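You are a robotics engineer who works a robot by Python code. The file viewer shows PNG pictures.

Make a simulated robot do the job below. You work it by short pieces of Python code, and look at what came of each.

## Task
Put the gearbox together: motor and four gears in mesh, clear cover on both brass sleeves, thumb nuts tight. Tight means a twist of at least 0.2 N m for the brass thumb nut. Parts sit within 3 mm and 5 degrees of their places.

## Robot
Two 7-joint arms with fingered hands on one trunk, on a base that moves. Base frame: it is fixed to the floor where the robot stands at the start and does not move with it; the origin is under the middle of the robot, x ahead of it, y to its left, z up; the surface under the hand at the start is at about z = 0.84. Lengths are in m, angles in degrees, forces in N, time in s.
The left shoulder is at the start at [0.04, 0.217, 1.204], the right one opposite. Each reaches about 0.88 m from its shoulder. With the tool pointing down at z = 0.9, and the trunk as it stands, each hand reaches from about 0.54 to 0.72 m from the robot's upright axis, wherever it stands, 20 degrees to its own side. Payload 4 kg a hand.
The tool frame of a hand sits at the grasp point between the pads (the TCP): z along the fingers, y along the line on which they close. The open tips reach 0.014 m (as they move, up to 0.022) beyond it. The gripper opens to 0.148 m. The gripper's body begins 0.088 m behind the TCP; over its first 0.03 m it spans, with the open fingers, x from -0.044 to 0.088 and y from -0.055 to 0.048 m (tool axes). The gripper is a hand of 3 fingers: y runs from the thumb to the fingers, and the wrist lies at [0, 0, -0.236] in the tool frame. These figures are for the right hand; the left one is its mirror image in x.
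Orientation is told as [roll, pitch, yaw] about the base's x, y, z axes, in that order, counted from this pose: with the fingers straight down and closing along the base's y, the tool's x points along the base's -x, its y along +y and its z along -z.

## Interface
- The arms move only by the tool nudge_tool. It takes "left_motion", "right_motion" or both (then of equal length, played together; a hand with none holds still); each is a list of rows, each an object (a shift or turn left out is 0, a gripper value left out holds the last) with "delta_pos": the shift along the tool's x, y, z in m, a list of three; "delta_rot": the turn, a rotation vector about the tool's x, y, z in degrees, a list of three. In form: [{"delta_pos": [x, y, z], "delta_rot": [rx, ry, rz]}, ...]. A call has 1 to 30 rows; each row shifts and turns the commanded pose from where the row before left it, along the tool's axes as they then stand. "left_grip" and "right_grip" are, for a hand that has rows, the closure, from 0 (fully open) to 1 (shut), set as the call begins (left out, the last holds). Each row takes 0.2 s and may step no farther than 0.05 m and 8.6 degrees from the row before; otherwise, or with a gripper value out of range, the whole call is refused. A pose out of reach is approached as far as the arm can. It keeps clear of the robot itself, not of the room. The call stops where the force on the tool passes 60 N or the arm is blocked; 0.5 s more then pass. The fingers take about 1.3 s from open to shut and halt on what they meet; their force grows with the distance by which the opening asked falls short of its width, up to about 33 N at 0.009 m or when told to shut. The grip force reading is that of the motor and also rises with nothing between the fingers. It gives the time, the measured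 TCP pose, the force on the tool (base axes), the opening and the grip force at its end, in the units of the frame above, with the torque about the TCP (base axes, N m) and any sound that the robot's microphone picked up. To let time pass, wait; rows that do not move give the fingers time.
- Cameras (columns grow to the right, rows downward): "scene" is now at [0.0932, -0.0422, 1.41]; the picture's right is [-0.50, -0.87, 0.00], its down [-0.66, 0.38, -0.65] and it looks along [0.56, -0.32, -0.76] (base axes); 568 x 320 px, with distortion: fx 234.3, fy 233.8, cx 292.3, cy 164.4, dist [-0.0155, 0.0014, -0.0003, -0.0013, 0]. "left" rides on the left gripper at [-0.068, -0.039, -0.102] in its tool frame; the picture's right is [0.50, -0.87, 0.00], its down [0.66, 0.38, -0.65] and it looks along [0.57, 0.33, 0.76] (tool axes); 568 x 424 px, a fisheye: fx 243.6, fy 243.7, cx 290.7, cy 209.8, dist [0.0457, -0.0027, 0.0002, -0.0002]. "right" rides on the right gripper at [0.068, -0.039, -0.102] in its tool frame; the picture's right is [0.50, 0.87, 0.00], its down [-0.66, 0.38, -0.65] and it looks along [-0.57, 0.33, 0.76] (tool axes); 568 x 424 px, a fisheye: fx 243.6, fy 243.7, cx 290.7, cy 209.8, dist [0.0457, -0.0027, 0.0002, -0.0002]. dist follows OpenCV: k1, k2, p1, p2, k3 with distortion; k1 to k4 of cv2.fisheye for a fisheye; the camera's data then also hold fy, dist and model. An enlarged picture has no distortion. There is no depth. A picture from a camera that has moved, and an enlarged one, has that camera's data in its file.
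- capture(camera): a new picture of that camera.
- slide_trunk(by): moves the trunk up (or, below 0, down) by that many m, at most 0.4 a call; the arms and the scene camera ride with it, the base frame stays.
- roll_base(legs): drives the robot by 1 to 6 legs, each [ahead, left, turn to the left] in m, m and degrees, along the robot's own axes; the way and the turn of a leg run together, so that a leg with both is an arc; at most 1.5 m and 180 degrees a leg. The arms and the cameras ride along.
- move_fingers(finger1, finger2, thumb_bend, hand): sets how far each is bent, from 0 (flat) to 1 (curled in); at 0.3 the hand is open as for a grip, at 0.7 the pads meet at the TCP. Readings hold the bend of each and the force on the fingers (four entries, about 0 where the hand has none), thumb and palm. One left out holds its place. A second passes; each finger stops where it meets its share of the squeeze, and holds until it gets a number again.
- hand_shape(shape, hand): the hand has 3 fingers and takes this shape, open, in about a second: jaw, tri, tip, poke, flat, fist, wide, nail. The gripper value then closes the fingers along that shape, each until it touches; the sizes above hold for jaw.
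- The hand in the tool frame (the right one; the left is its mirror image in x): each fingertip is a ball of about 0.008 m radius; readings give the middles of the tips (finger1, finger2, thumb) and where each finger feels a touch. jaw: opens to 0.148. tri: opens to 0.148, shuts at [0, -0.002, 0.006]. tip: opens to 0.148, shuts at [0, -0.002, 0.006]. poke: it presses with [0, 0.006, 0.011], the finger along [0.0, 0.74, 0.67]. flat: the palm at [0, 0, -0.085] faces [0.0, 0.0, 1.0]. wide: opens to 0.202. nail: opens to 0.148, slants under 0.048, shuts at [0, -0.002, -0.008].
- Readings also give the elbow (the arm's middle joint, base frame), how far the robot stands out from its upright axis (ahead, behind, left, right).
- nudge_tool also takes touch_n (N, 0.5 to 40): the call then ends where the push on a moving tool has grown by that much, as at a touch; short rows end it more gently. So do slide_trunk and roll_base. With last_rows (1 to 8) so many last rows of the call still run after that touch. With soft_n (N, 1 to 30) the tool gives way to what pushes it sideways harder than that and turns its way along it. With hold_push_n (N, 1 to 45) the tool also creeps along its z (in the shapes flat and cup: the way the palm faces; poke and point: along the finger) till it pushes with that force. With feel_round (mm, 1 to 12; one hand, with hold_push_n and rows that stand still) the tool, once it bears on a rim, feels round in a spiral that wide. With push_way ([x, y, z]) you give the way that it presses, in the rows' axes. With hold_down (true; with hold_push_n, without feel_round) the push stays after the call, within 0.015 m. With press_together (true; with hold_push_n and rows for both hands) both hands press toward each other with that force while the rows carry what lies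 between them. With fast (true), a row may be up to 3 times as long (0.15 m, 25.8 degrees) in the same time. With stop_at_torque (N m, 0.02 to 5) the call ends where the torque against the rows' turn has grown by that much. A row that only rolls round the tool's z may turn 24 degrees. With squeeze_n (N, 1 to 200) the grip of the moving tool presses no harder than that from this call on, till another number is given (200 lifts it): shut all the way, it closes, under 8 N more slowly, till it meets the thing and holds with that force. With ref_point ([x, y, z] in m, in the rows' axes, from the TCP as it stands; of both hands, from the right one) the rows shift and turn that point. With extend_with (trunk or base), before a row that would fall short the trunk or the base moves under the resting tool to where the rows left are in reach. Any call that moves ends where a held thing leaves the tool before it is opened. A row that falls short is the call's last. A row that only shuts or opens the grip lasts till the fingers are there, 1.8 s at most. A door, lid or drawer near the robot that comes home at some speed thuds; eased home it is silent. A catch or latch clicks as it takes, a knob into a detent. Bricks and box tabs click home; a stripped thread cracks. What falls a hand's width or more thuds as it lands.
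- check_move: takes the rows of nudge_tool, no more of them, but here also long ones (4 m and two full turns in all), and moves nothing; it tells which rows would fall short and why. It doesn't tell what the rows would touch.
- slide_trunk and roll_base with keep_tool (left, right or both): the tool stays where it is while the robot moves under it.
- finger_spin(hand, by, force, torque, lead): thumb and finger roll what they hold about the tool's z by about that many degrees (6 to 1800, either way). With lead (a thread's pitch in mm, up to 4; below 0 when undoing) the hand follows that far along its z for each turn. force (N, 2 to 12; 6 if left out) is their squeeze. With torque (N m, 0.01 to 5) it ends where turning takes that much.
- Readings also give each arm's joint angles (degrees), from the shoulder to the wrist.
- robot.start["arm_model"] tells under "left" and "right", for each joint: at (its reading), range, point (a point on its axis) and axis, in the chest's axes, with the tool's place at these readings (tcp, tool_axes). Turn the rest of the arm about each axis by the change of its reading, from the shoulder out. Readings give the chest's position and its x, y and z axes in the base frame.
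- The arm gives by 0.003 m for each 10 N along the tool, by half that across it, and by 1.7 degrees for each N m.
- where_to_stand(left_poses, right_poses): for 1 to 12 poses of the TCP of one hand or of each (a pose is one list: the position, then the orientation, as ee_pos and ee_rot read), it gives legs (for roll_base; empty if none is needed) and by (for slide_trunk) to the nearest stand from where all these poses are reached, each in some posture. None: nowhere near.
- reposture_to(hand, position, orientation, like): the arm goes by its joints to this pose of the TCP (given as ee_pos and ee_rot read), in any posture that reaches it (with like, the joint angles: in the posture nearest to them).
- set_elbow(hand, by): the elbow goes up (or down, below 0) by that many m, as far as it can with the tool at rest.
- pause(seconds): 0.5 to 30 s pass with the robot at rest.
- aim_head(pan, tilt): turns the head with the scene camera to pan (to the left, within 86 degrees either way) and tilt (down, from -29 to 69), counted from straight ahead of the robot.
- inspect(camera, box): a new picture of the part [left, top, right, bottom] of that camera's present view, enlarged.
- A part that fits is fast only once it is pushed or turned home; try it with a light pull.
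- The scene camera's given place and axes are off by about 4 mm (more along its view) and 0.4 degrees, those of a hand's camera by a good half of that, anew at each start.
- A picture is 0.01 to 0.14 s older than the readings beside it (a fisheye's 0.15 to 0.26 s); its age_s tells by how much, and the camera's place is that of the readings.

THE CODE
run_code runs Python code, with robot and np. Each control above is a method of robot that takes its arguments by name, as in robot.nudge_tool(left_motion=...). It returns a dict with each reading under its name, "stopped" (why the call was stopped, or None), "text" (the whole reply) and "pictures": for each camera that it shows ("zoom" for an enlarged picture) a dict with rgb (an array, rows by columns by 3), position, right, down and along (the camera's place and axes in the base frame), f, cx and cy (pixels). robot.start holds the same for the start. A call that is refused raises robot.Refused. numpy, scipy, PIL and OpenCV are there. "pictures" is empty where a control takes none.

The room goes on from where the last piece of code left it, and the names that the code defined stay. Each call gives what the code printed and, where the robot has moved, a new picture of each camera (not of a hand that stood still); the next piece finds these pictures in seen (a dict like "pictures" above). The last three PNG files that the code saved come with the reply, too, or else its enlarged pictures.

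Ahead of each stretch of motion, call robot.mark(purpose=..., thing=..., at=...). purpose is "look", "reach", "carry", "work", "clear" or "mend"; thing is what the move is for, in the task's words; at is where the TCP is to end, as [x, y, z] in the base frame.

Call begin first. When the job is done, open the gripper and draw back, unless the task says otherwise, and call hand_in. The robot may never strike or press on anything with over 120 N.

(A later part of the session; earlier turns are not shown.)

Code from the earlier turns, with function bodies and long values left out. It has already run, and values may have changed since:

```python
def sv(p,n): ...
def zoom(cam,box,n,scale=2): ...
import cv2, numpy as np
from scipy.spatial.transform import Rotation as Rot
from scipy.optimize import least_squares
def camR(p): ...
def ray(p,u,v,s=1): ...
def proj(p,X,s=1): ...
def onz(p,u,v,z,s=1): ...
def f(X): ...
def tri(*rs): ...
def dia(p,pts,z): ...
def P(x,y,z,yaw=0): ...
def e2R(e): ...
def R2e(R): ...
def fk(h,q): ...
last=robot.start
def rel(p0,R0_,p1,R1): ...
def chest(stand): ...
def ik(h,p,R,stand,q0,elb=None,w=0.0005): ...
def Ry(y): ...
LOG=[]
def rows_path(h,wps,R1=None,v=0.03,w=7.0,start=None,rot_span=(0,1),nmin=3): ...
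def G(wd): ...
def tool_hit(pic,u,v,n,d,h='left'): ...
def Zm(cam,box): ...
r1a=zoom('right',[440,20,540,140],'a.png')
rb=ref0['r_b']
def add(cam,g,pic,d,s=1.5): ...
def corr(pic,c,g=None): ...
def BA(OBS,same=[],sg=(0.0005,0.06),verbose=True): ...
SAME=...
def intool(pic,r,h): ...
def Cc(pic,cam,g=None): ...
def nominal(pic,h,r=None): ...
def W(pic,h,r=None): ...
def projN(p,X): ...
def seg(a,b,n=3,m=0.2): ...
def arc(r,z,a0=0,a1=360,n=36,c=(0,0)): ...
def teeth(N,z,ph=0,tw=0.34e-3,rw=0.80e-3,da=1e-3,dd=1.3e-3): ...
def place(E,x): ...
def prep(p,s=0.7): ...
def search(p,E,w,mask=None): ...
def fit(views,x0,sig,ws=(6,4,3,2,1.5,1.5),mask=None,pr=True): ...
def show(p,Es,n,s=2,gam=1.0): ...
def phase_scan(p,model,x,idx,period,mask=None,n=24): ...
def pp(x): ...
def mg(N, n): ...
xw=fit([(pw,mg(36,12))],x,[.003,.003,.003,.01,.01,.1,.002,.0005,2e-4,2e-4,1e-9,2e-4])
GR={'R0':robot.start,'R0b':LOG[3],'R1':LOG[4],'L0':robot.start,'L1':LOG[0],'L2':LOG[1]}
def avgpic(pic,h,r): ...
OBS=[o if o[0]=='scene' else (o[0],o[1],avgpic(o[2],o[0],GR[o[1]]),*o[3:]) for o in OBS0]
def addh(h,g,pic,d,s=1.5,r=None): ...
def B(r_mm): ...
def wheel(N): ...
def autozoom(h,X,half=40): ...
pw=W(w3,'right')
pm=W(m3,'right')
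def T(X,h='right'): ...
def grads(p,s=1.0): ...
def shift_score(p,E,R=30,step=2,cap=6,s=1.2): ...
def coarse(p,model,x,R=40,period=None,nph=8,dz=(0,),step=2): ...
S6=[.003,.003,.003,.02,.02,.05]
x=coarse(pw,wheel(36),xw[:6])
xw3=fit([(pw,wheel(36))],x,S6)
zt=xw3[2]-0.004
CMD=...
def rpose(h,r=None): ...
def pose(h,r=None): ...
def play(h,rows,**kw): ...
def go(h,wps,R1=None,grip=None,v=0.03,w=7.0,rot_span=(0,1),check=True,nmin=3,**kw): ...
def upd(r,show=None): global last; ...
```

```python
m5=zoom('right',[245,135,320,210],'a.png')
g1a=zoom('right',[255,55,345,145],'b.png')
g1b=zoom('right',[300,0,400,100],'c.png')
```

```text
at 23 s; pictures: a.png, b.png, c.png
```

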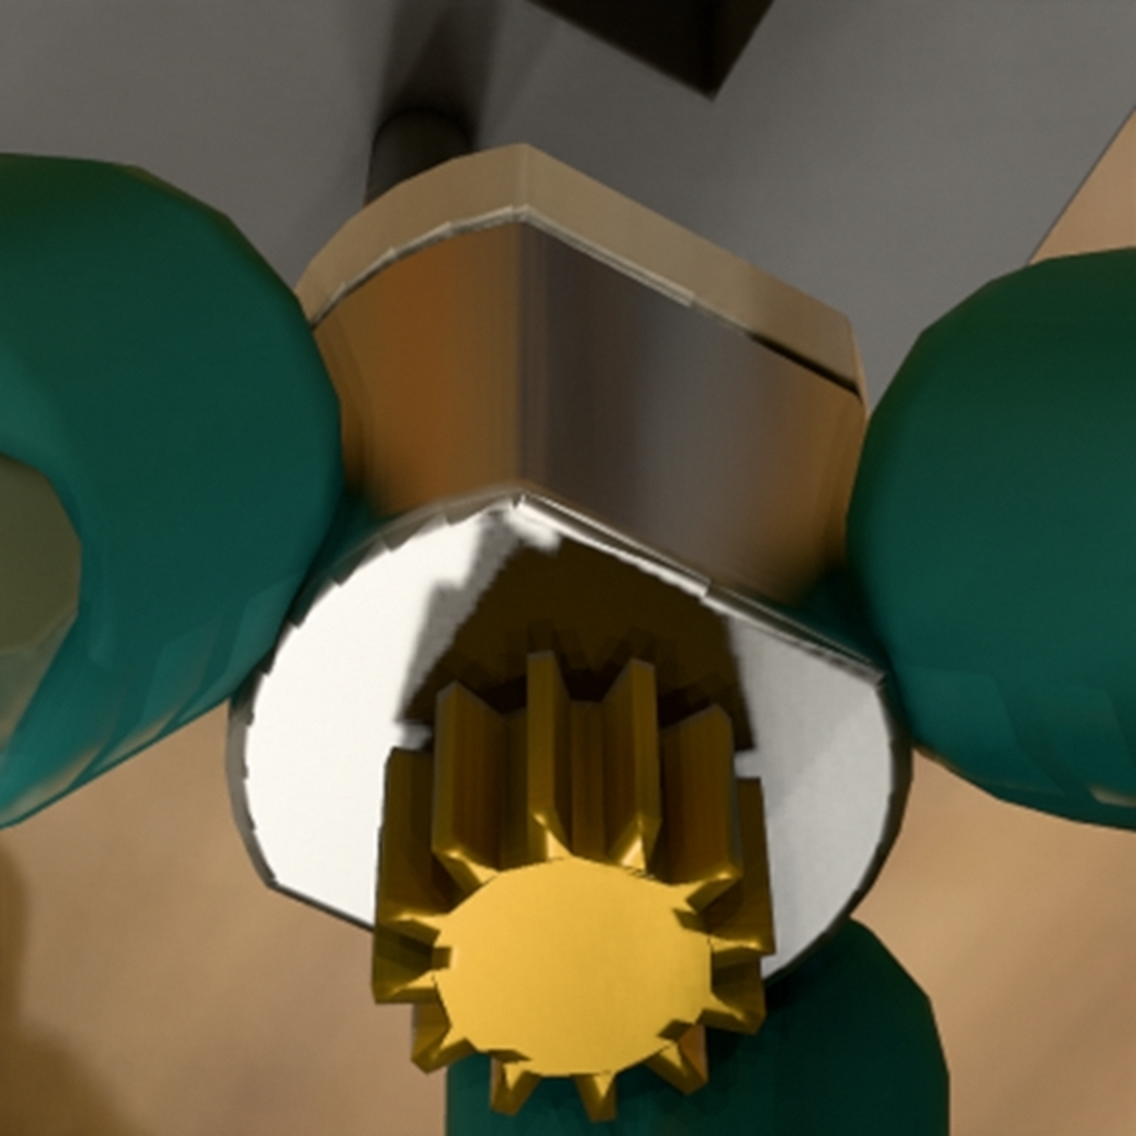

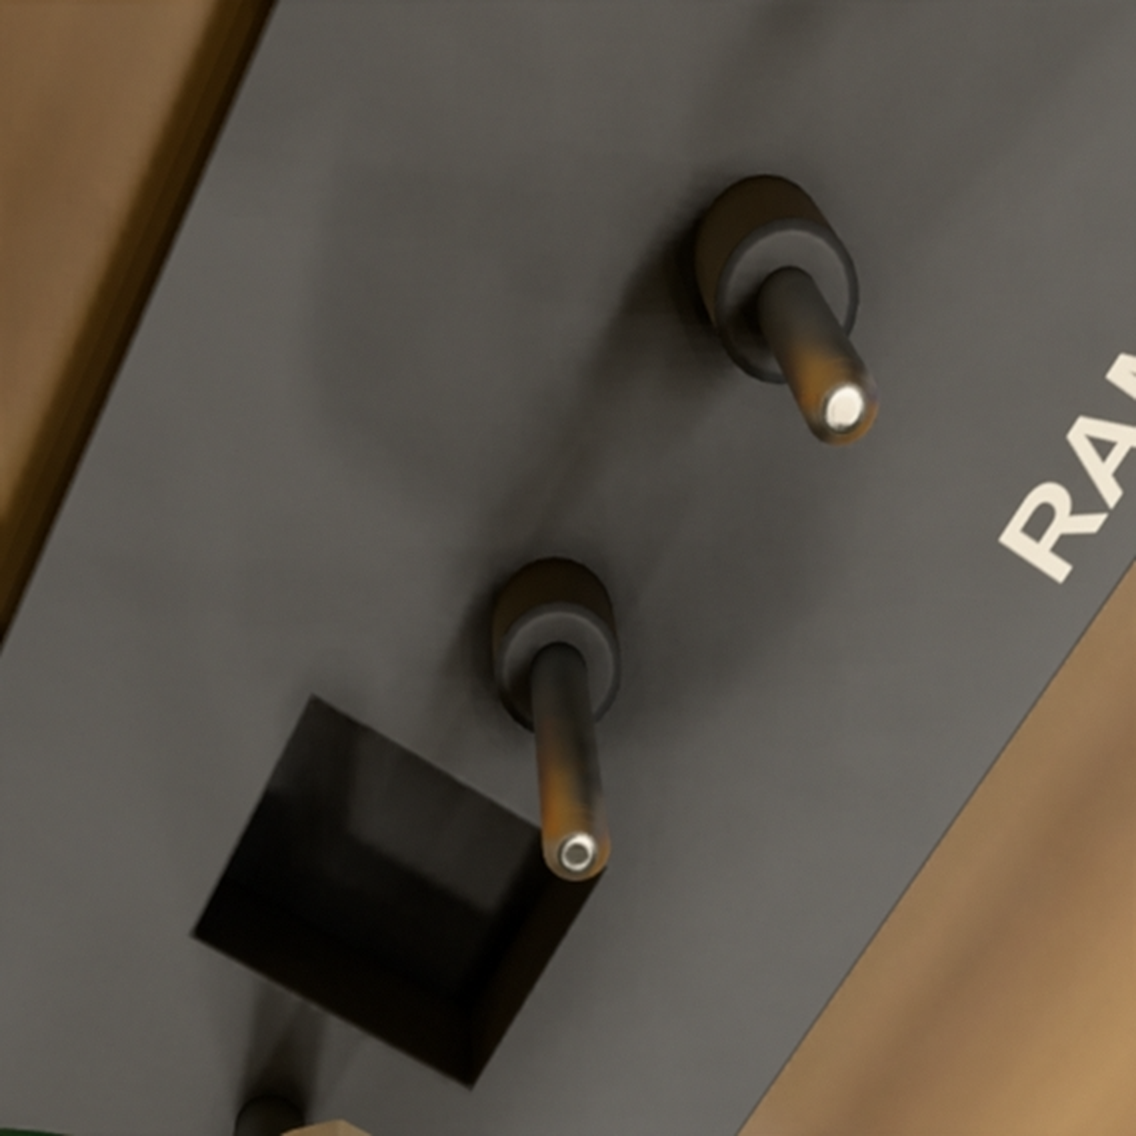

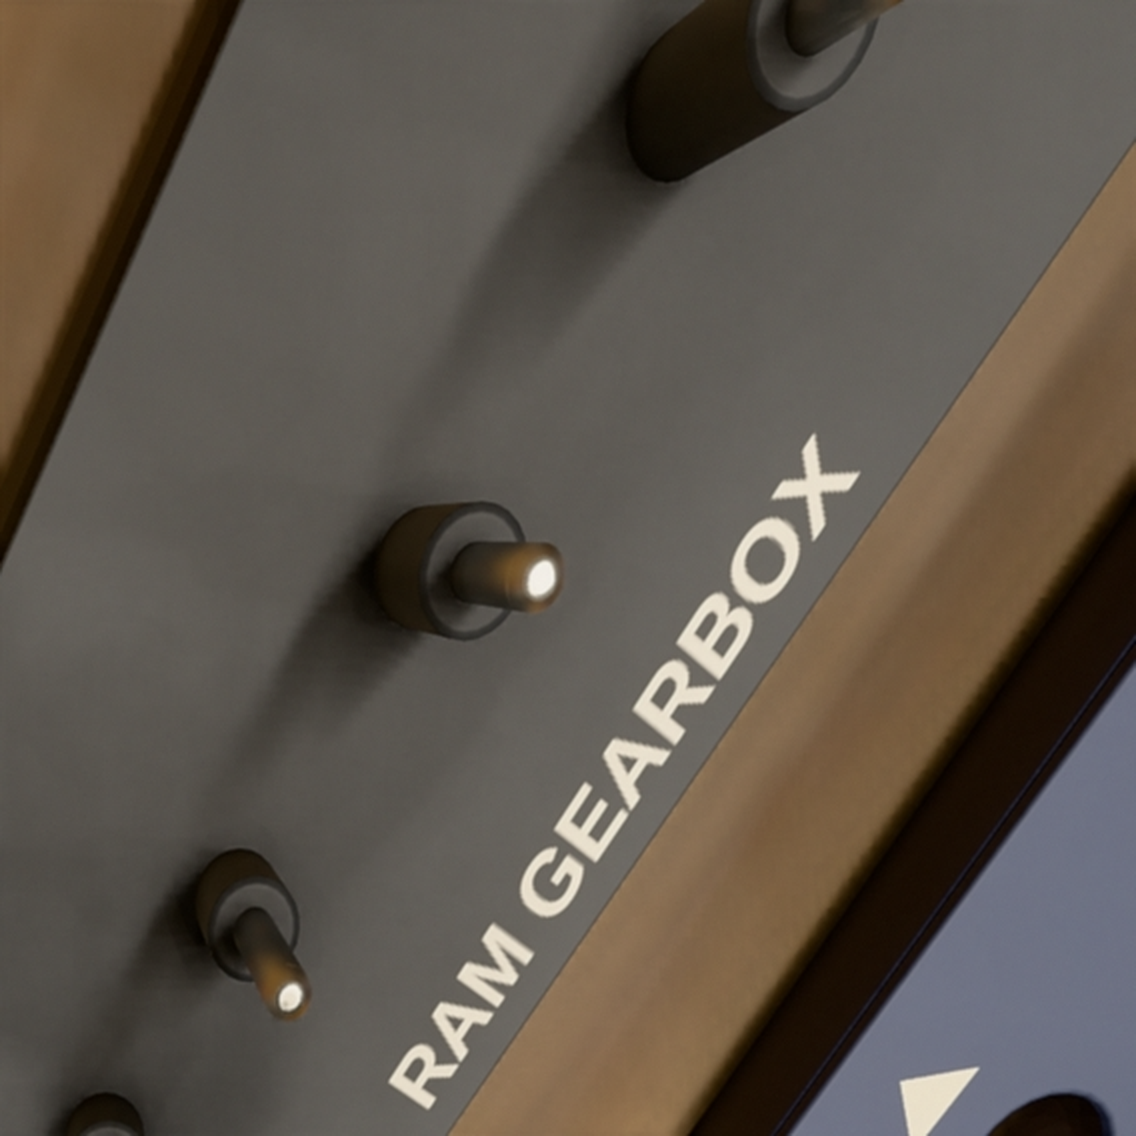

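```python
def pnp(obs,x0,sig,pr=True):
    """obs: (pic,(u,v) at 2x,X_model)"""
    x0=np.array(x0,float); sig=np.array(sig,float)
    def res(y):
        x=x0+y*sig
        return np.concatenate([((projN(p,place(np.r_[X,0,0,1][None],x)[:,:3])[0]+.5)*2-.5-np.array(uv))/1.5 for p,uv,X in obs]+[y])
    s=least_squares(res,np.zeros(6)); 
    if pr: print('  res px(2x)',np.round(s.fun[:-6]*1.5,1).tolist(),'sd',np.round(np.sqrt(np.diag(np.linalg.inv(s.jac.T@s.jac)))*sig*1000,2))
    return x0+s.x*sig
fe={'cb1':((452,189),0),'cb2':((657,305),0),'ct1':((428,405),26),'ct2':((653,518),26),'ct4':((278,642),26),'pt':((456,693),36.5)}
Xw={k:onz(pm,*uv,zt+h*1e-3,2) for k,(uv,h) in fe.items()}
c=(Xw['ct2']+Xw['ct4'])/2; c[2]=zt
d=(Xw['cb2']-Xw['cb1'])+(Xw['ct2']-Xw['ct1']); az=np.arctan2(d[1],d[0]); print(np.degrees(az))
Rm=Rot.from_rotvec([0,0,az]).as_matrix(); MOT={k:Rm.T@(v-c) for k,v in Xw.items()}; print({k:np.round(v*1000,2).tolist() for k,v in MOT.items()})
p5=W(m5,'right')
uv5={'cb1':(527,143),'cb2':(851,317),'ct1':(520,499),'ct2':(880,682),'ct4':(276,881),'pt':(572,966)}
xm=pnp([(p5,uv5[k],MOT[k]) for k in MOT],[0.5985,-0.344,0.928,0,0,np.radians(186.15)],[.005,.005,.005,.1,.1,.1]); print(pp(xm))
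# gearbox
addh('right','R3',g1a,{'pk_fB':(313,693),'pk_fA':(190,936),'pk_nA':(472,1091),'s1':(577,853),'s2':(845,408)},1); addh('right','R3',g1b,{'s3':(541,579),'s2':(289,997)},1)
addh('right','R3',g1a,{'Rb':(1061,584),'Rt':(998,541)},1); addh('right','R0b',rb,{'Rb':(386,263),'Rt':(377,297)},1.5,GR['R0b']); addh('right','R1',r1a,{'Rb':(556,340),'Rt':(574,289)},2,GR['R1'])
addh('right','R3',g1b,{'Xb':(861,473)},1); addh('right','R1',r1a,{'Xb':(916,286)},2,GR['R1'])
SAME[5]=['pk_nA','pk_nB','pk_fA','pk_fB','Rb','Rt','Xb']
CAL2,GG2,PT2=BA(OBS,SAME,sg=(0.0008,0.06))
for k in ('pk_nA','pk_nB','pk_fA','pk_fB','s1','s2','s3','s4','At','Bt','Rb','Rt','Xb'): print(k,PT2[k])
```

```text
-120.73742802931065
{'cb1': [-7.32, 9.77, 0.0], 'cb2': [8.23, 9.62, 0.0], 'ct1': [-7.26, 9.33, 26.0], 'ct2': [7.23, 9.48, 26.0], 'ct4': [-7.23, -9.48, 26.0], 'pt': [0.16, 0.02, 36.5]}
  res px(2x) [-0.3, -2.7, 2.9, 3.5, 0.9, 5.2, -2.9, -5.6, -3.6, 0.1, 3.1, -0.5] sd [0.09 0.11 0.25 2.39 2.11 2.95]
('xyz', [599.1, -343.43, 926.51], 'tilt', [-0.02, -2.41], 'yaw', 185.0, 'rest', [])
left [-1.96 -3.17 -0.63] [-0.19  0.06 -0.06] sd [1.2 1.6 1.7]
right [-0.06  1.86 -0.28] [-0.02  0.05 -0.11] sd [0.7 1.5 1.6]
scene [ 5.45 -0.8   0.29] [0.05 0.22 0.08] sd [1.9 2.  2.1]
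L0 [-0.41  0.09  0.16] [0.01 0.03 0.01]
L1 [ 1.02 -0.56 -0.64] [-0.01 -0.02 -0.  ]
L2 [-0.17  0.5   0.29] [ 0.  0. -0.]
R0 [-0.06  0.51  0.18] [-0.01 -0.01  0.02]
R0b [ 0.01 -0.69  0.06] [-0.02 -0.02 -0.03]
R1 [ 0.33 -0.68 -0.02] [-0.02  0.01 -0.02]
R2 [-0.16  0.73  0.31] [-0.01 -0.01  0.02]
R3 [-0.34  0.24 -0.39] [-0.01  0.01  0.01]
S0 [-0.07 -0.17  0.02] [-0.  0. -0.]
rms 0.8314367941349871 [('R1', 'Xb', 5.6)]
pk_nA [ 0.5847 -0.3349  0.8643]
pk_nB [ 0.5872 -0.356   0.8642]
pk_fA [ 0.6106 -0.3321  0.8641]
pk_fB [ 0.613  -0.3532  0.864 ]
s1 [ 0.6013 -0.3678  0.9114]
s2 [ 0.6042 -0.3947  0.9112]
s3 [ 0.6076 -0.4255  0.9113]
s4 [ 0.6113 -0.4593  0.9113]
At [ 0.596  -0.3221  0.9234]
Bt [ 0.615  -0.4988  0.9234]
Rb [ 0.5729 -0.3919  0.8641]
Rt [ 0.5787 -0.3912  0.8642]
Xb [ 0.5797 -0.4542  0.8643]
at 23 s; pictures: none, as the robot has not moved
```

```python
def motorE(x):
    Rb,hf,Rt,ht,Hp,rp,ph,rtip,z0,z1=x[6:16]
    hc=np.sqrt(Rb**2-hf**2); a=np.degrees(np.arctan2(hf,-hc)); hct=np.sqrt(Rt**2-ht**2); at=np.degrees(np.arctan2(ht,hct))
    E=[seg([-hc,hf,0],[hc,hf,0],14,.08),arc(Rb,0,a+3,a+45,10),
       seg([-hct,ht,.026],[hct,ht,.026],14,.08),arc(Rt,.026,180-at+3,180+at-3,18),arc(Rt,.026,-at+12,at-3,14),seg([-hct,-ht,.026],[-hct+.003,-ht,.026],3,.2)]
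    for k in range(12):
        b=ph+k*np.pi/6+np.pi/12; E.append(arc(rp,Hp,np.degrees(b),np.degrees(b)+1,1))
    for k in range(12):
        b=ph+k*np.pi/6; e=np.array([np.cos(b),np.sin(b),0]); t=np.array([-e[1],e[0],0])
        if np.cos(b-np.radians(120))>0.3:
            for s in (-1,1): E.append(seg(e*rtip+s*t*.42e-3+[0,0,z0],e*rtip+s*t*.42e-3+[0,0,z1],5))
            E.append(seg(e*rtip-t*.42e-3+[0,0,z0],e*rtip+t*.42e-3+[0,0,z0],2,.35))
    return place(np.vstack(E),x)
t1=onz(pm,492,616,zt+0.035,2); b=np.arctan2(*(Rm.T@(t1-c))[1::-1]); print(np.degrees(b),np.linalg.norm((t1-c)[:2]), T(onz(pm,503,503,zt+0.027,2)),T(t1))
x=np.r_[c,0,0,az,.0125,.0097,.012,.0094,.0365,.0046,b%(np.pi/6),.007,.027,.035]
xm3=fit([(pm,motorE)],x,[.001,.001,0,0,0,.02,5e-4,5e-4,5e-4,5e-4,5e-4,3e-4,.1,0,1e-3,0],ws=(4,3,2,2,1.5,1.5)); print(pp(xm3)); show(pm,motorE(xm3),'a.png',gam=0.7)
x=xm3.copy(); x[:6]=xm
xm5=fit([(p5,motorE)],x,[.003,.003,.003,.05,.05,.05]+[0]*6+[.05,0,0,0],ws=(8,6,4,3,2,2)); print(pp(xm5)); show(p5,motorE(xm5),'b.png')
sm=zoom('scene',[265,100,325,140],'c.png')
```

```text
92.69375536515743 0.004577174254239884 [-122.49  151.4    87.16] [-123.12  153.37   79.16]
  n 132 of 145 med|e| px 0.38 inl 0.7 sd [0.03 0.02 0.   0.   0.   4.64 0.04 0.03 0.02 0.04 0.07 0.03 6.29 0.   0.1  0.  ]
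('xyz', [423.35, -236.5, 840.84], 'tilt', [0.0, 0.0], 'yaw', -120.44, 'rest', [12.21, 9.68, 11.77, 9.37, 36.77, 4.75, 33.52, 7.0, 26.53, 35.0])
  n 122 of 145 med|e| px 0.46 inl 0.66 sd [0.03 0.04 0.1  0.95 1.04 2.77 0.   0.   0.   0.   0.   0.   4.3  0.   0.   0.  ]
('xyz', [599.12, -343.58, 926.9], 'tilt', [0.06, -2.3], 'yaw', 185.11, 'rest', [12.21, 9.68, 11.77, 9.37, 36.77, 4.75, 25.54, 7.0, 26.53, 35.0])
at 23 s; pictures: a.png, b.png, c.png
```

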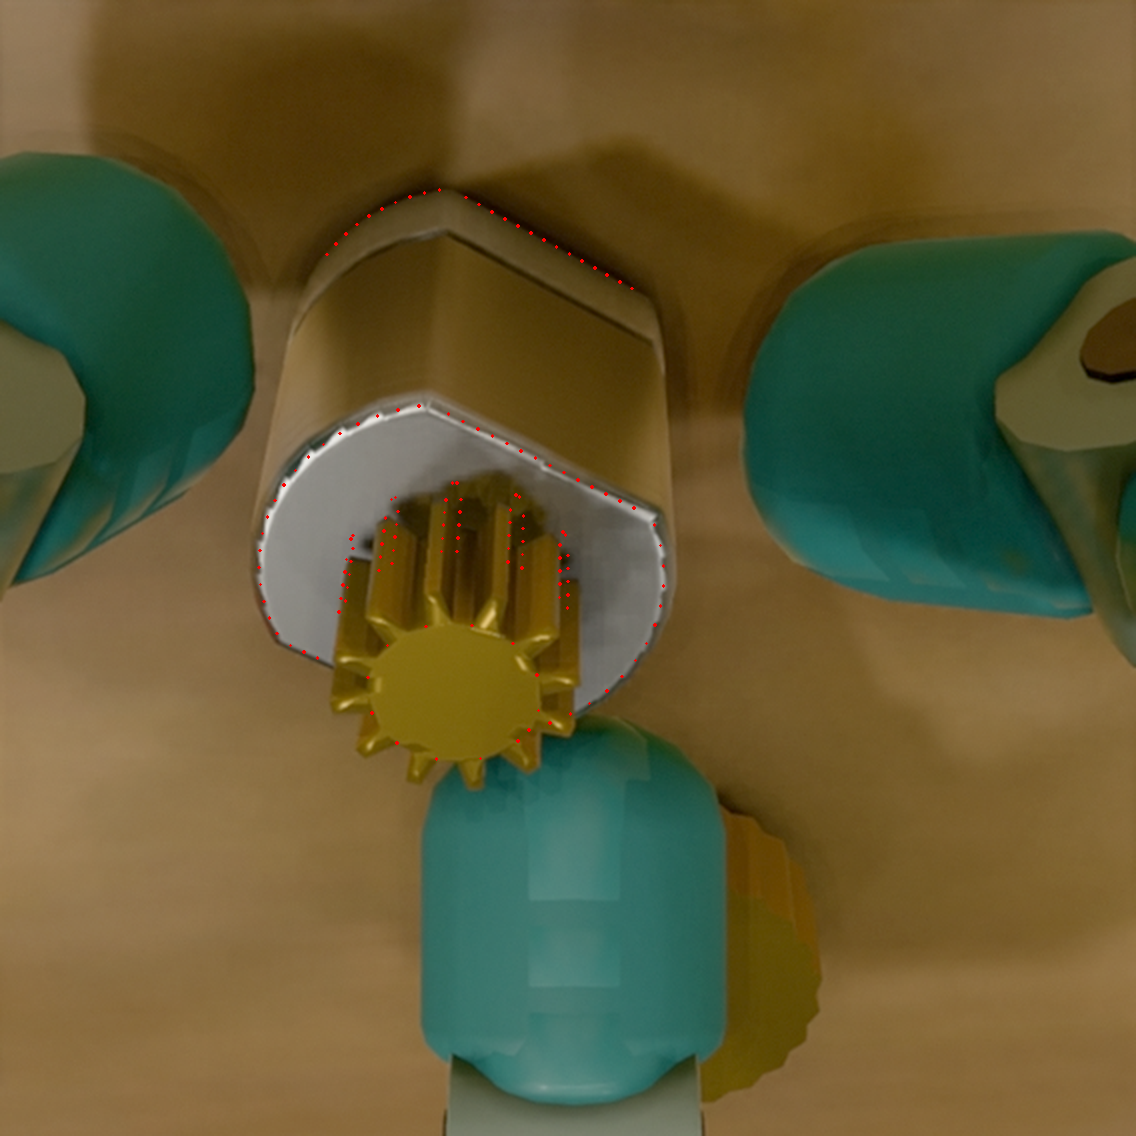

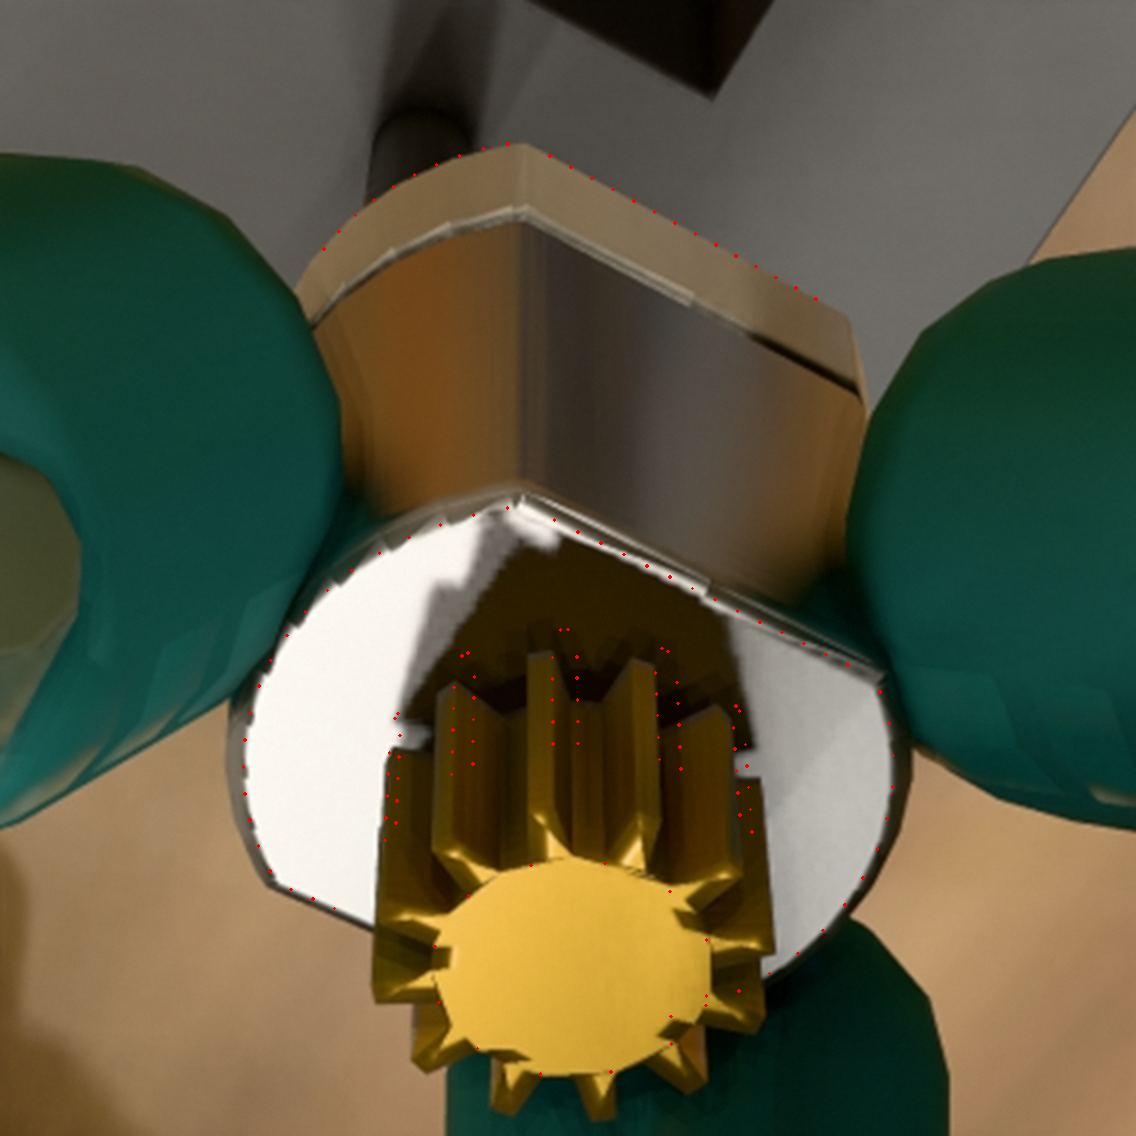

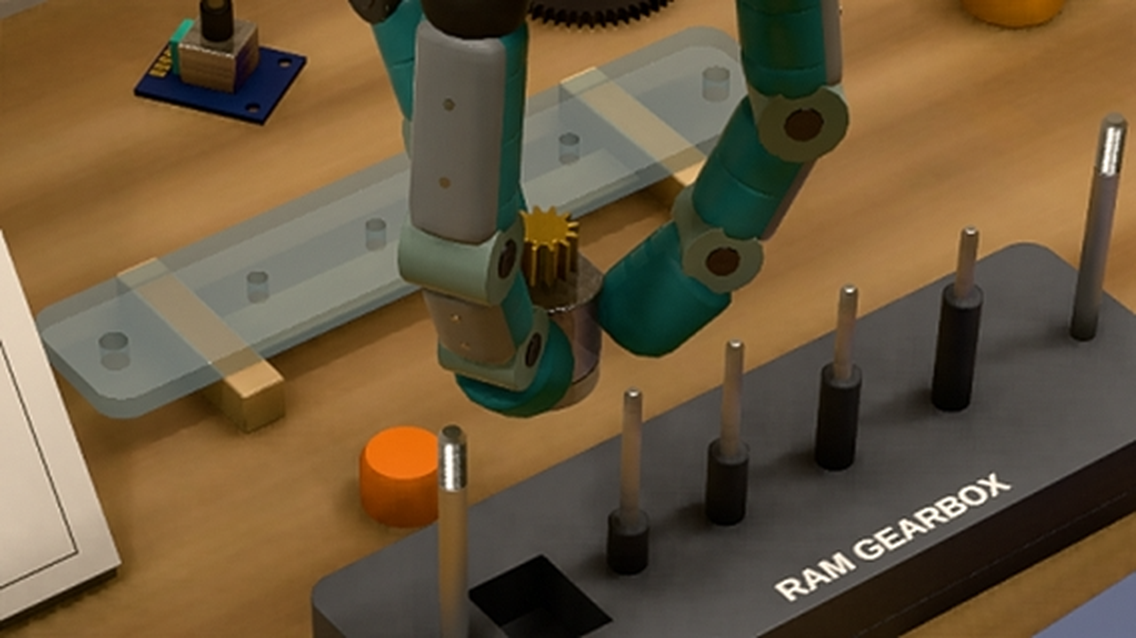

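```python
o=np.mean([PT2[k] for k in ('pk_nA','pk_nB','pk_fA','pk_fB')],0); d=PT2['Bt']-PT2['At']; azg=np.arctan2(d[1],d[0]); Rg=Rot.from_rotvec([0,0,azg]).as_matrix()
print(o,np.degrees(azg))
for k in ('pk_nA','pk_nB','pk_fA','pk_fB','s1','s2','s3','s4','At','Bt','Rb','Rt','Xb','screwA'): print(k,np.round(1000*Rg.T@(PT2[k]-o),2))
GB={'pk_nA':(-10.6,-13,0),'pk_nB':(10.6,-13,0),'pk_fA':(-10.6,13,0),'pk_fB':(10.6,13,0),'s1':(24,0,47.1),'s2':(51,0,47.1),'s3':(82,0,47.1),'s4':(116,0,47.1),'At':(-22,0,59.2),'Bt':(156,0,59.2)}
GB={k:np.array(v)*1e-3 for k,v in GB.items()}
pa,pb_=W(g1a,'right'),W(g1b,'right')
ob=[(pa,(313,693),GB['pk_fB']),(pa,(190,936),GB['pk_fA']),(pa,(472,1091),GB['pk_nA']),(pa,(577,853),GB['s1']),(pa,(845,408),GB['s2']),(pb_,(541,579),GB['s3'])]
xg=pnp(ob,np.r_[o,0,0,azg],[.005,.005,.005,.003,.003,.01]); print(pp(xg))
```

```text
[ 0.5989 -0.3441  0.8641] -83.85493612210736
pk_nA [-10.6  -13.15   0.19]
pk_nB [ 10.6  -12.85   0.02]
pk_fA [-10.65  12.98  -0.05]
pk_fB [10.64 13.02 -0.16]
s1 [23.91 -0.1  47.26]
s2 [50.96 -0.15 47.11]
s3 [81.9  -0.08 47.18]
s4 [115.88   0.02  47.16]
At [-22.08  -0.49  59.29]
Bt [155.6   -0.49  59.25]
Rb [ 44.75 -30.94  -0.  ]
Rt [ 44.71 -25.1    0.07]
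Xb [107.44 -30.87   0.18]
screwA [-51.11   0.52 -18.79]
  res px(2x) [0.6, 2.3, 0.4, 0.2, -1.1, -1.5, -0.0, -0.9, -1.1, 0.3, 1.5, -0.4] sd [0.08 0.09 0.24 1.62 2.05 1.74]
('xyz', [599.16, -344.36, 863.9], 'tilt', [-0.07, -0.05], 'yaw', -83.63, 'rest', [])
at 23 s; pictures: none, as the robot has not moved
```

```python
def xR(x): return Rot.from_rotvec([x[3],x[4],0]).as_matrix()@Rot.from_rotvec([0,0,x[5]]).as_matrix()
def Rx(R,yaw0):
    z=R[:,2]; ax=np.cross([0,0,1],z); ax=ax/(np.linalg.norm(ax)+1e-12)*np.arccos(np.clip(z[2],-1,1)); Rz=Rot.from_rotvec(ax).as_matrix().T@R; a=np.arctan2(Rz[1,0],Rz[0,0]); return np.r_[ax[:2],yaw0+(a-yaw0+np.pi)%(2*np.pi)-np.pi]
def hold(h,x):   # object pose in the tool frame
    p,R=pose(h); return R.T@(x[:3]-p),R.T@xR(x),x[5]
def held(h,H):
    p,R=pose(h); return np.r_[p+R@H[0],Rx(R@H[1],H[2])]
def tcp_for(H,xd):
    R=xR(xd)@H[1].T; return xd[:3]-R@H[0],R
Hm=hold('right',xm5)
xd=np.r_[xg[:2],xg[2]+0.004,0,0,np.radians(186.25)]
pt,Rt=tcp_for(Hm,xd); print(pt,R2e(Rt))
robot.mark(purpose='carry',thing='motor',at=f(pt))
r=go('right',[pt+[0,0,0.04],pt],Rt,v=0.01,rot_span=(0,0.4),touch_n=3)
g2=zoom('right',[220,90,360,230],'a.png')
m6=zoom('right',[240,120,325,205],'b.png')
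```

```text
[ 0.5942 -0.3455  0.8962] [ 2.2961 -0.19   97.2901]
right t 25.7 stop: None | pos [0.5935, -0.3448, 0.8954] rot [2.1, -0.2, 97.1] F [-1.1, 0.8, -1.0] M [-0.02, 0.02, 0.01] w 0.0187 gf 6.3
   tips [[0.0127, 0.0082, 0.0065], [-0.0121, 0.0079, 0.0074], [-0.0009, -0.0233, 0.0061]] ff [3.5, 3.7, 0.0, 0.0, 4.8, 0.0] q [76.9, 40.2, -78.0, 65.0, -135.5, 110.5, -19.0]
    ['right_touch: [[0.0085, 0.0031, 0.007], [-0.0085, 0.0031, 0.0075], [0.0, -0.0179, 0.0053]]', "right joints allow a turn about the tool's z of: [200.0, -160.0]"]
   cmd [ 0.5942 -0.3455  0.8962] [ 2.3  -0.19 97.29] read-cmd mm [-0.7  0.7 -0.8]
at 26 s; pictures: scene, right, a.png, b.png
```

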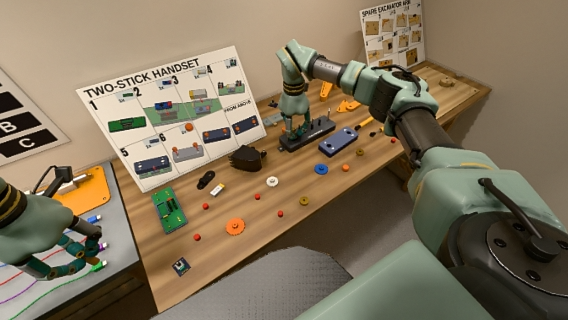

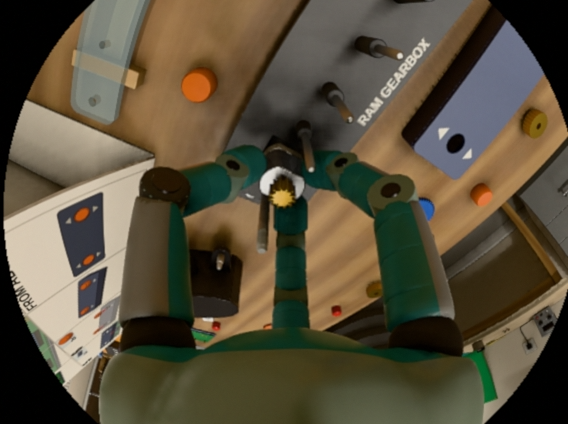

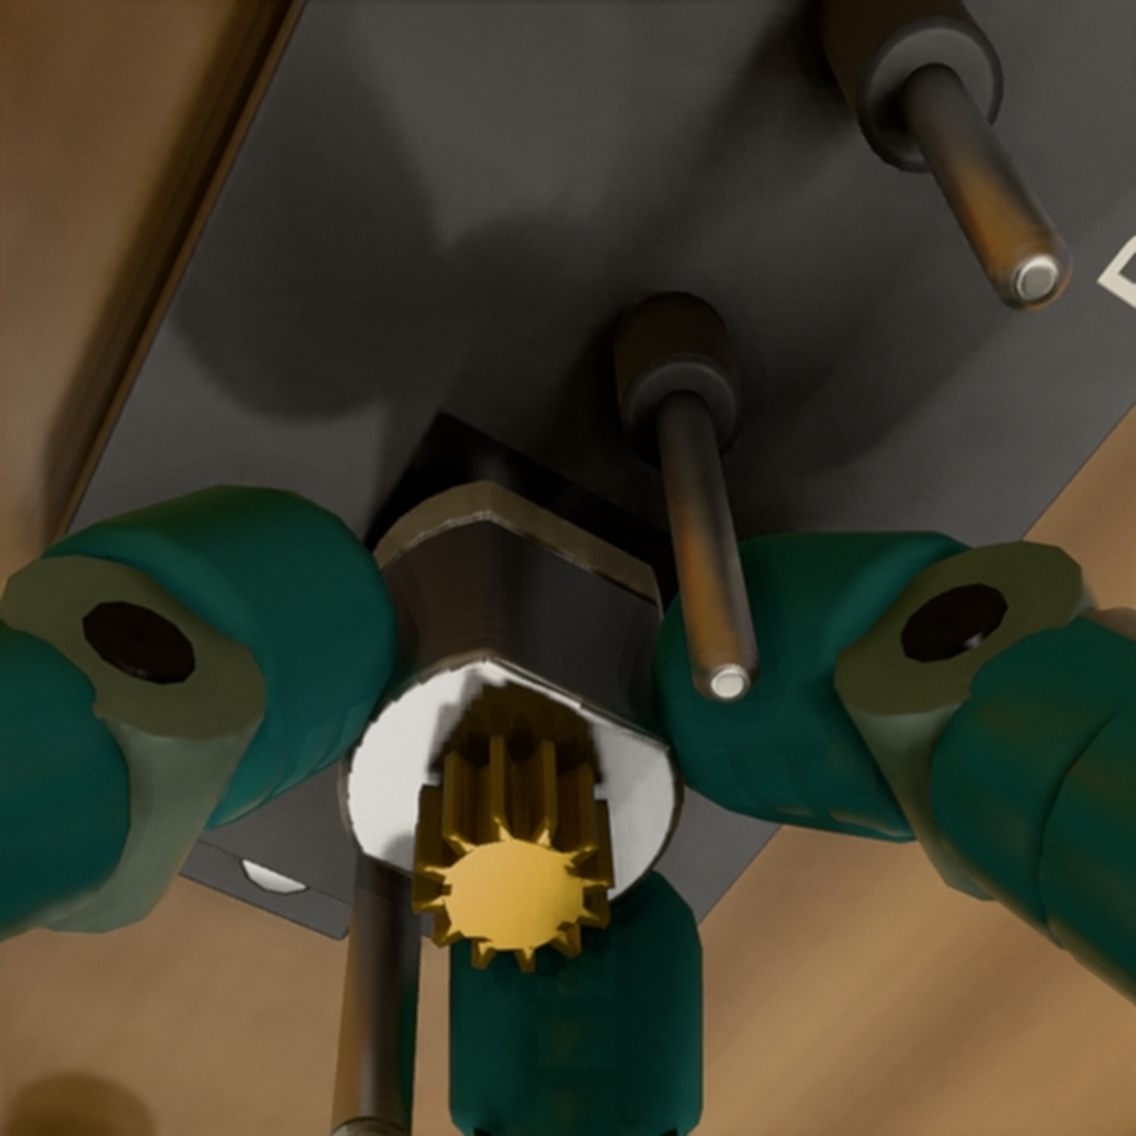

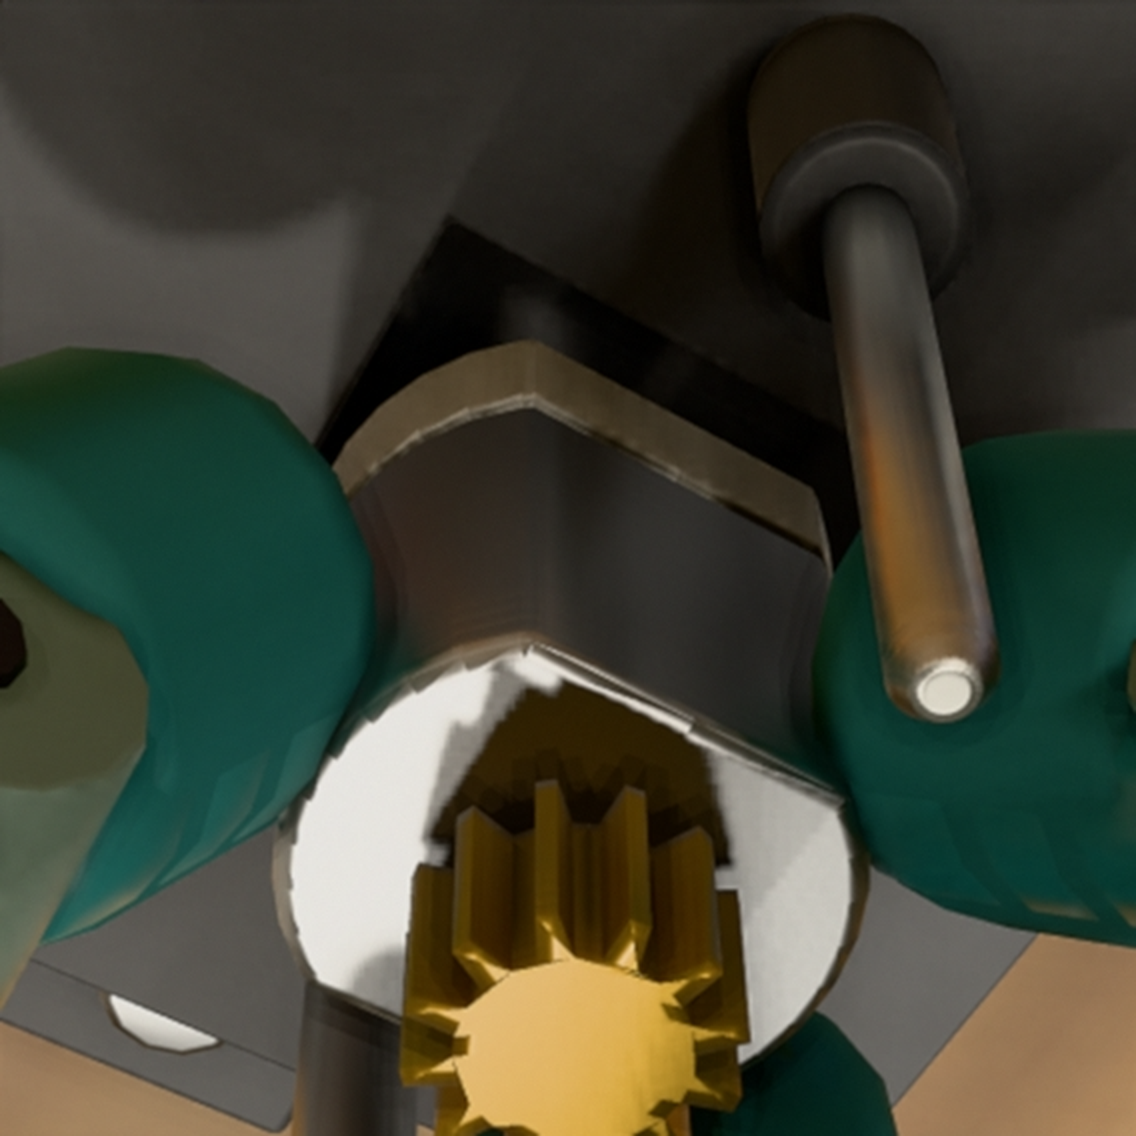

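```python
g2b=zoom('right',[335,25,435,135],'a.png')
g2c=zoom('right',[235,195,305,265],'b.png')
p6=W(m6,'right'); x=xm5.copy(); x[:6]=held('right',Hm)
xm6=fit([(p6,motorE)],x,[.003,.003,.003,.05,.05,.05]+[0]*10,ws=(4,3,2,2)); print(pp(xm6)[:6], pp(x)[:6])
```

```text
n 125 of 145 med|e| px 0.49 inl 0.62 sd [0.04 0.05 0.11 0.93 1.24 2.29 0.   0.   0.   0.   0.   0.   0.   0.   0.   0.  ]
('xyz', [599.18, -344.35, 867.78], 'tilt', [0.02, -0.12], 'yaw', 186.34) ('xyz', [599.16, -344.36, 867.9], 'tilt', [0.0, -0.0], 'yaw', 186.25)
at 26 s; pictures: a.png, b.png
```

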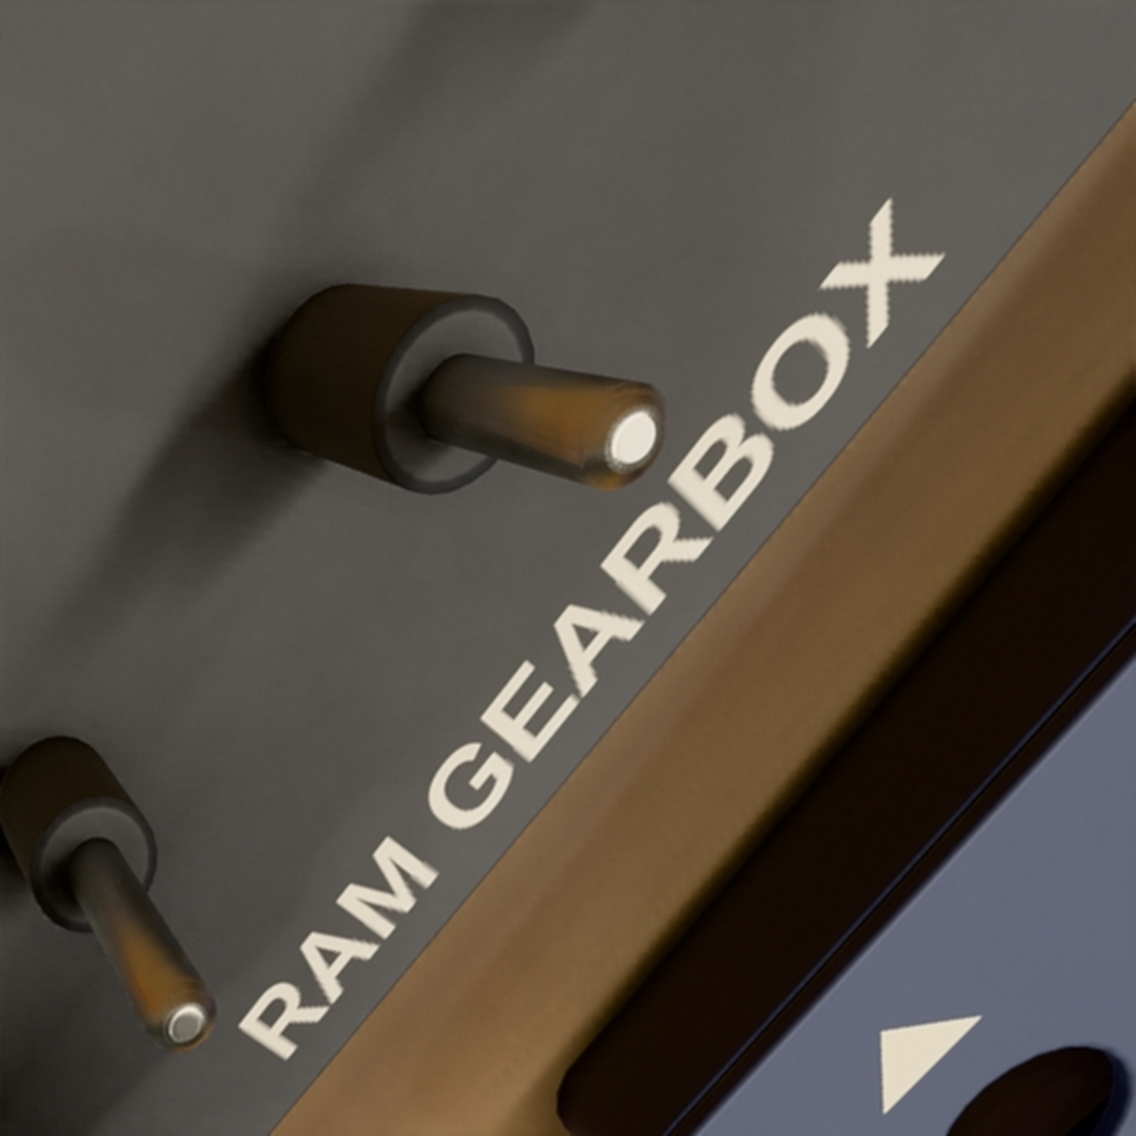

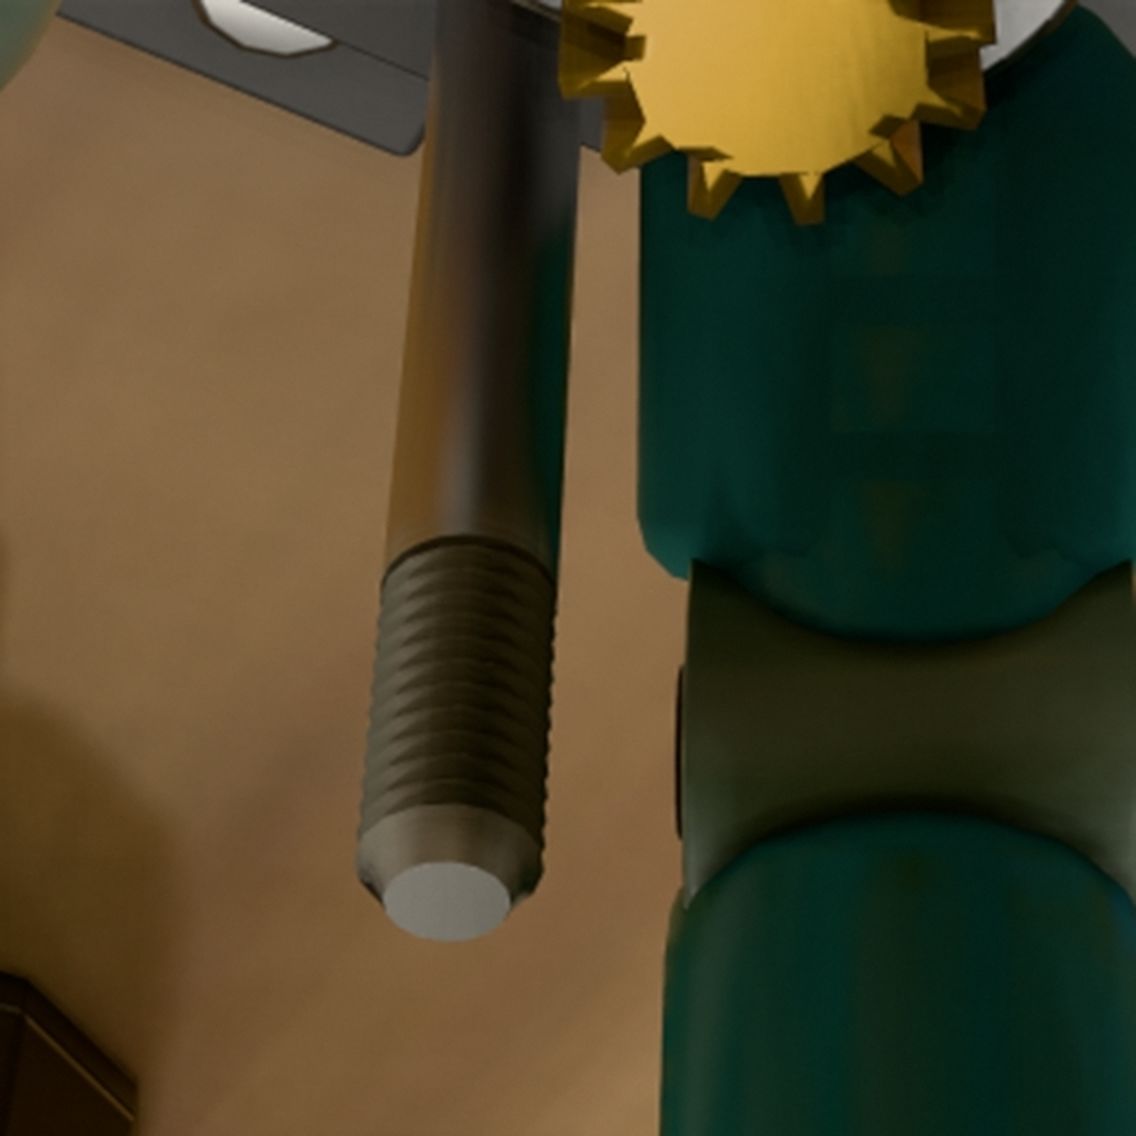

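```python
VG=[ # per view: list of (pic,uv,name)
 [(pa,(313,693),'pk_fB'),(pa,(190,936),'pk_fA'),(pa,(472,1091),'pk_nA'),(pa,(577,853),'s1'),(pa,(845,408),'s2'),(pb_,(541,579),'s3'),(pb_,(289,997),'s2'),(pa,(1061,584),'Rb'),(pa,(998,541),'Rt'),(pb_,(861,473),'Xb'),(pb_,(815,433),'Xt')],
 [(p6,(947,689),'s1'),(p6,(449,217),'pk_fB'),(W(g2b,'right'),(185,1025),'s2'),(W(g2b,'right'),(632,439),'s3'),(W(g2b,'right'),(286,1060),'Rb'),(W(g2b,'right'),(238,1024),'Rt'),(W(g2b,'right'),(946,253),'Xb'),(W(g2b,'right'),(892,196),'Xt'),(W(g2c,'right'),(447,902),'At')],
 [(W(rb,'right',GR['R0b']),uv,k) for k,uv in {'pk_nA':(706,479),'pk_nB':(573,434),'pk_fB':(523,556),'pk_fA':(653,600),'s1':(415,664),'s2':(229,602),'At':(714,817),'Rb':(386,263),'Rt':(377,297)}.items()]]
def gbpts(s):
    a,b,hs,xa,hA,xr,yb,yt,xx,xx2=s
    return {'pk_nA':(-a,-b,0),'pk_nB':(a,-b,0),'pk_fA':(-a,b,0),'pk_fB':(a,b,0),'s1':(24,0,hs),'s2':(51,0,hs),'s3':(82,0,hs),'s4':(116,0,hs),'At':(xa,0,hA),'Rb':(xr,yb,0),'Rt':(xr,yt,0),'Xb':(xx,yb,0),'Xt':(xx2,yt,0)}
sg=np.array([.005,.005,.005,.003,.003,.01]); x00=np.r_[o,0,0,azg]
def res(y):
    Pn=gbpts(y[:10]); e=[]
    for i,V in enumerate(VG):
        x=x00+y[10+6*i:16+6*i]*sg
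        for p,uv,k in V: e.append(((projN(p,place(np.r_[np.array(Pn[k])*1e-3,0,0,1][None],x)[:,:3])[0]+.5)*2-.5-np.array(uv))/1.2)
    return np.concatenate(e+[y[10:]])
s=least_squares(res,np.r_[10.6,13,47.1,-22,59.2,44.7,-31,-25,107.4,107,np.zeros(18)]); print(s.x[:10],np.round(s.fun[:-18]*1.2,1)); print(np.sqrt(np.diag(np.linalg.inv(s.jac.T@s.jac)))[:10])
XG=[x00+s.x[10+6*i:16+6*i]*sg for i in range(3)]
for x in XG: print(pp(x))
GB={k:np.array(v)*1e-3 for k,v in gbpts(s.x[:10]).items()}
```

```text
[ 10.6801  13.0866  47.2404 -22.2514  59.3586  44.7865 -30.9722 -25.1528 107.5455 107.3389] [ 0.1  0.9 -0.5  0.6 -0.4 -0.9  0.5 -1.2 -1.5  0.2  0.2 -0.   1.2  0.6  0.3  0.1  0.2 -0.1  0.3  0.1  0.1 -0.  -1.  -0.5  0.6  0.2  1.2  0.1  0.9
  0.6  0.9 -0.9  0.   2.1 -0.3 -0.1 -1.3 -1.  -0.3  0.   0.7 -0.7  0.2 -1.6 -0.8  1.7 -0.5  1.   0.1 -0.9  0.4  1.4 -0.5 -0.2  1.   1.4 -0.8 -2. ]
[0.0447 0.0487 0.1698 0.1497 0.185  0.0685 0.0975 0.0918 0.1446 0.1425]
('xyz', [599.09, -344.28, 863.57], 'tilt', [-0.0, -0.09], 'yaw', -83.56, 'rest', [])
('xyz', [598.47, -344.58, 862.83], 'tilt', [-0.18, 0.01], 'yaw', -83.55, 'rest', [])
('xyz', [600.86, -342.63, 861.7], 'tilt', [0.03, 0.08], 'yaw', -83.7, 'rest', [])
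at 26 s; pictures: none, as the robot has not moved
```

```python
p,R=pose('right'); d=np.array([-0.0007,-0.00023,0])
robot.mark(purpose='carry',thing='motor',at=f(p+d+[0,0,-0.021]))
r=go('right',[p+d+[0,0,-0.002],p+d+[0,0,-0.006],p+d+[0,0,-0.0215]],R@Rot.from_rotvec([0,0,np.radians(-0.05)]).as_matrix(),v=0.003,touch_n=2.5)
m7=zoom('right',[220,110,360,250],'a.png')
```

```text
right t 28.1 stop: stopped in row 9 (right hand): the force on the tool changed by as much as was asked; the commanded pose now lies on the row's line, as far along as the tool got | pos [0.5936, -0.3455, 0.8806] rot [2.1, -0.2, 97.1] F [0.4, 0.6, 0.8] M [0.04, -0.01, 0.01] w 0.0192 gf 5.7
   tips [[0.0134, 0.0071, 0.0067], [-0.013, 0.0078, 0.0069], [-0.0009, -0.0233, 0.0061]] ff [3.7, 3.4, 0.0, 0.1, 4.1, 0.1] q [75.3, 39.9, -77.7, 64.2, -135.3, 108.4, -18.5]
    ['right_touch: [[0.0087, 0.0025, 0.0097], [-0.0094, 0.0032, 0.0084], [0.0001, -0.0193, 0.0064]]', "right joints allow a turn about the tool's z of: [200.0, -160.0]"]
   cmd [ 0.5935 -0.3457  0.8747] [ 2.3  -0.19 97.34] read-cmd mm [0.1 0.2 5.9]
   (resynced)
at 28 s; pictures: scene, right, a.png
```

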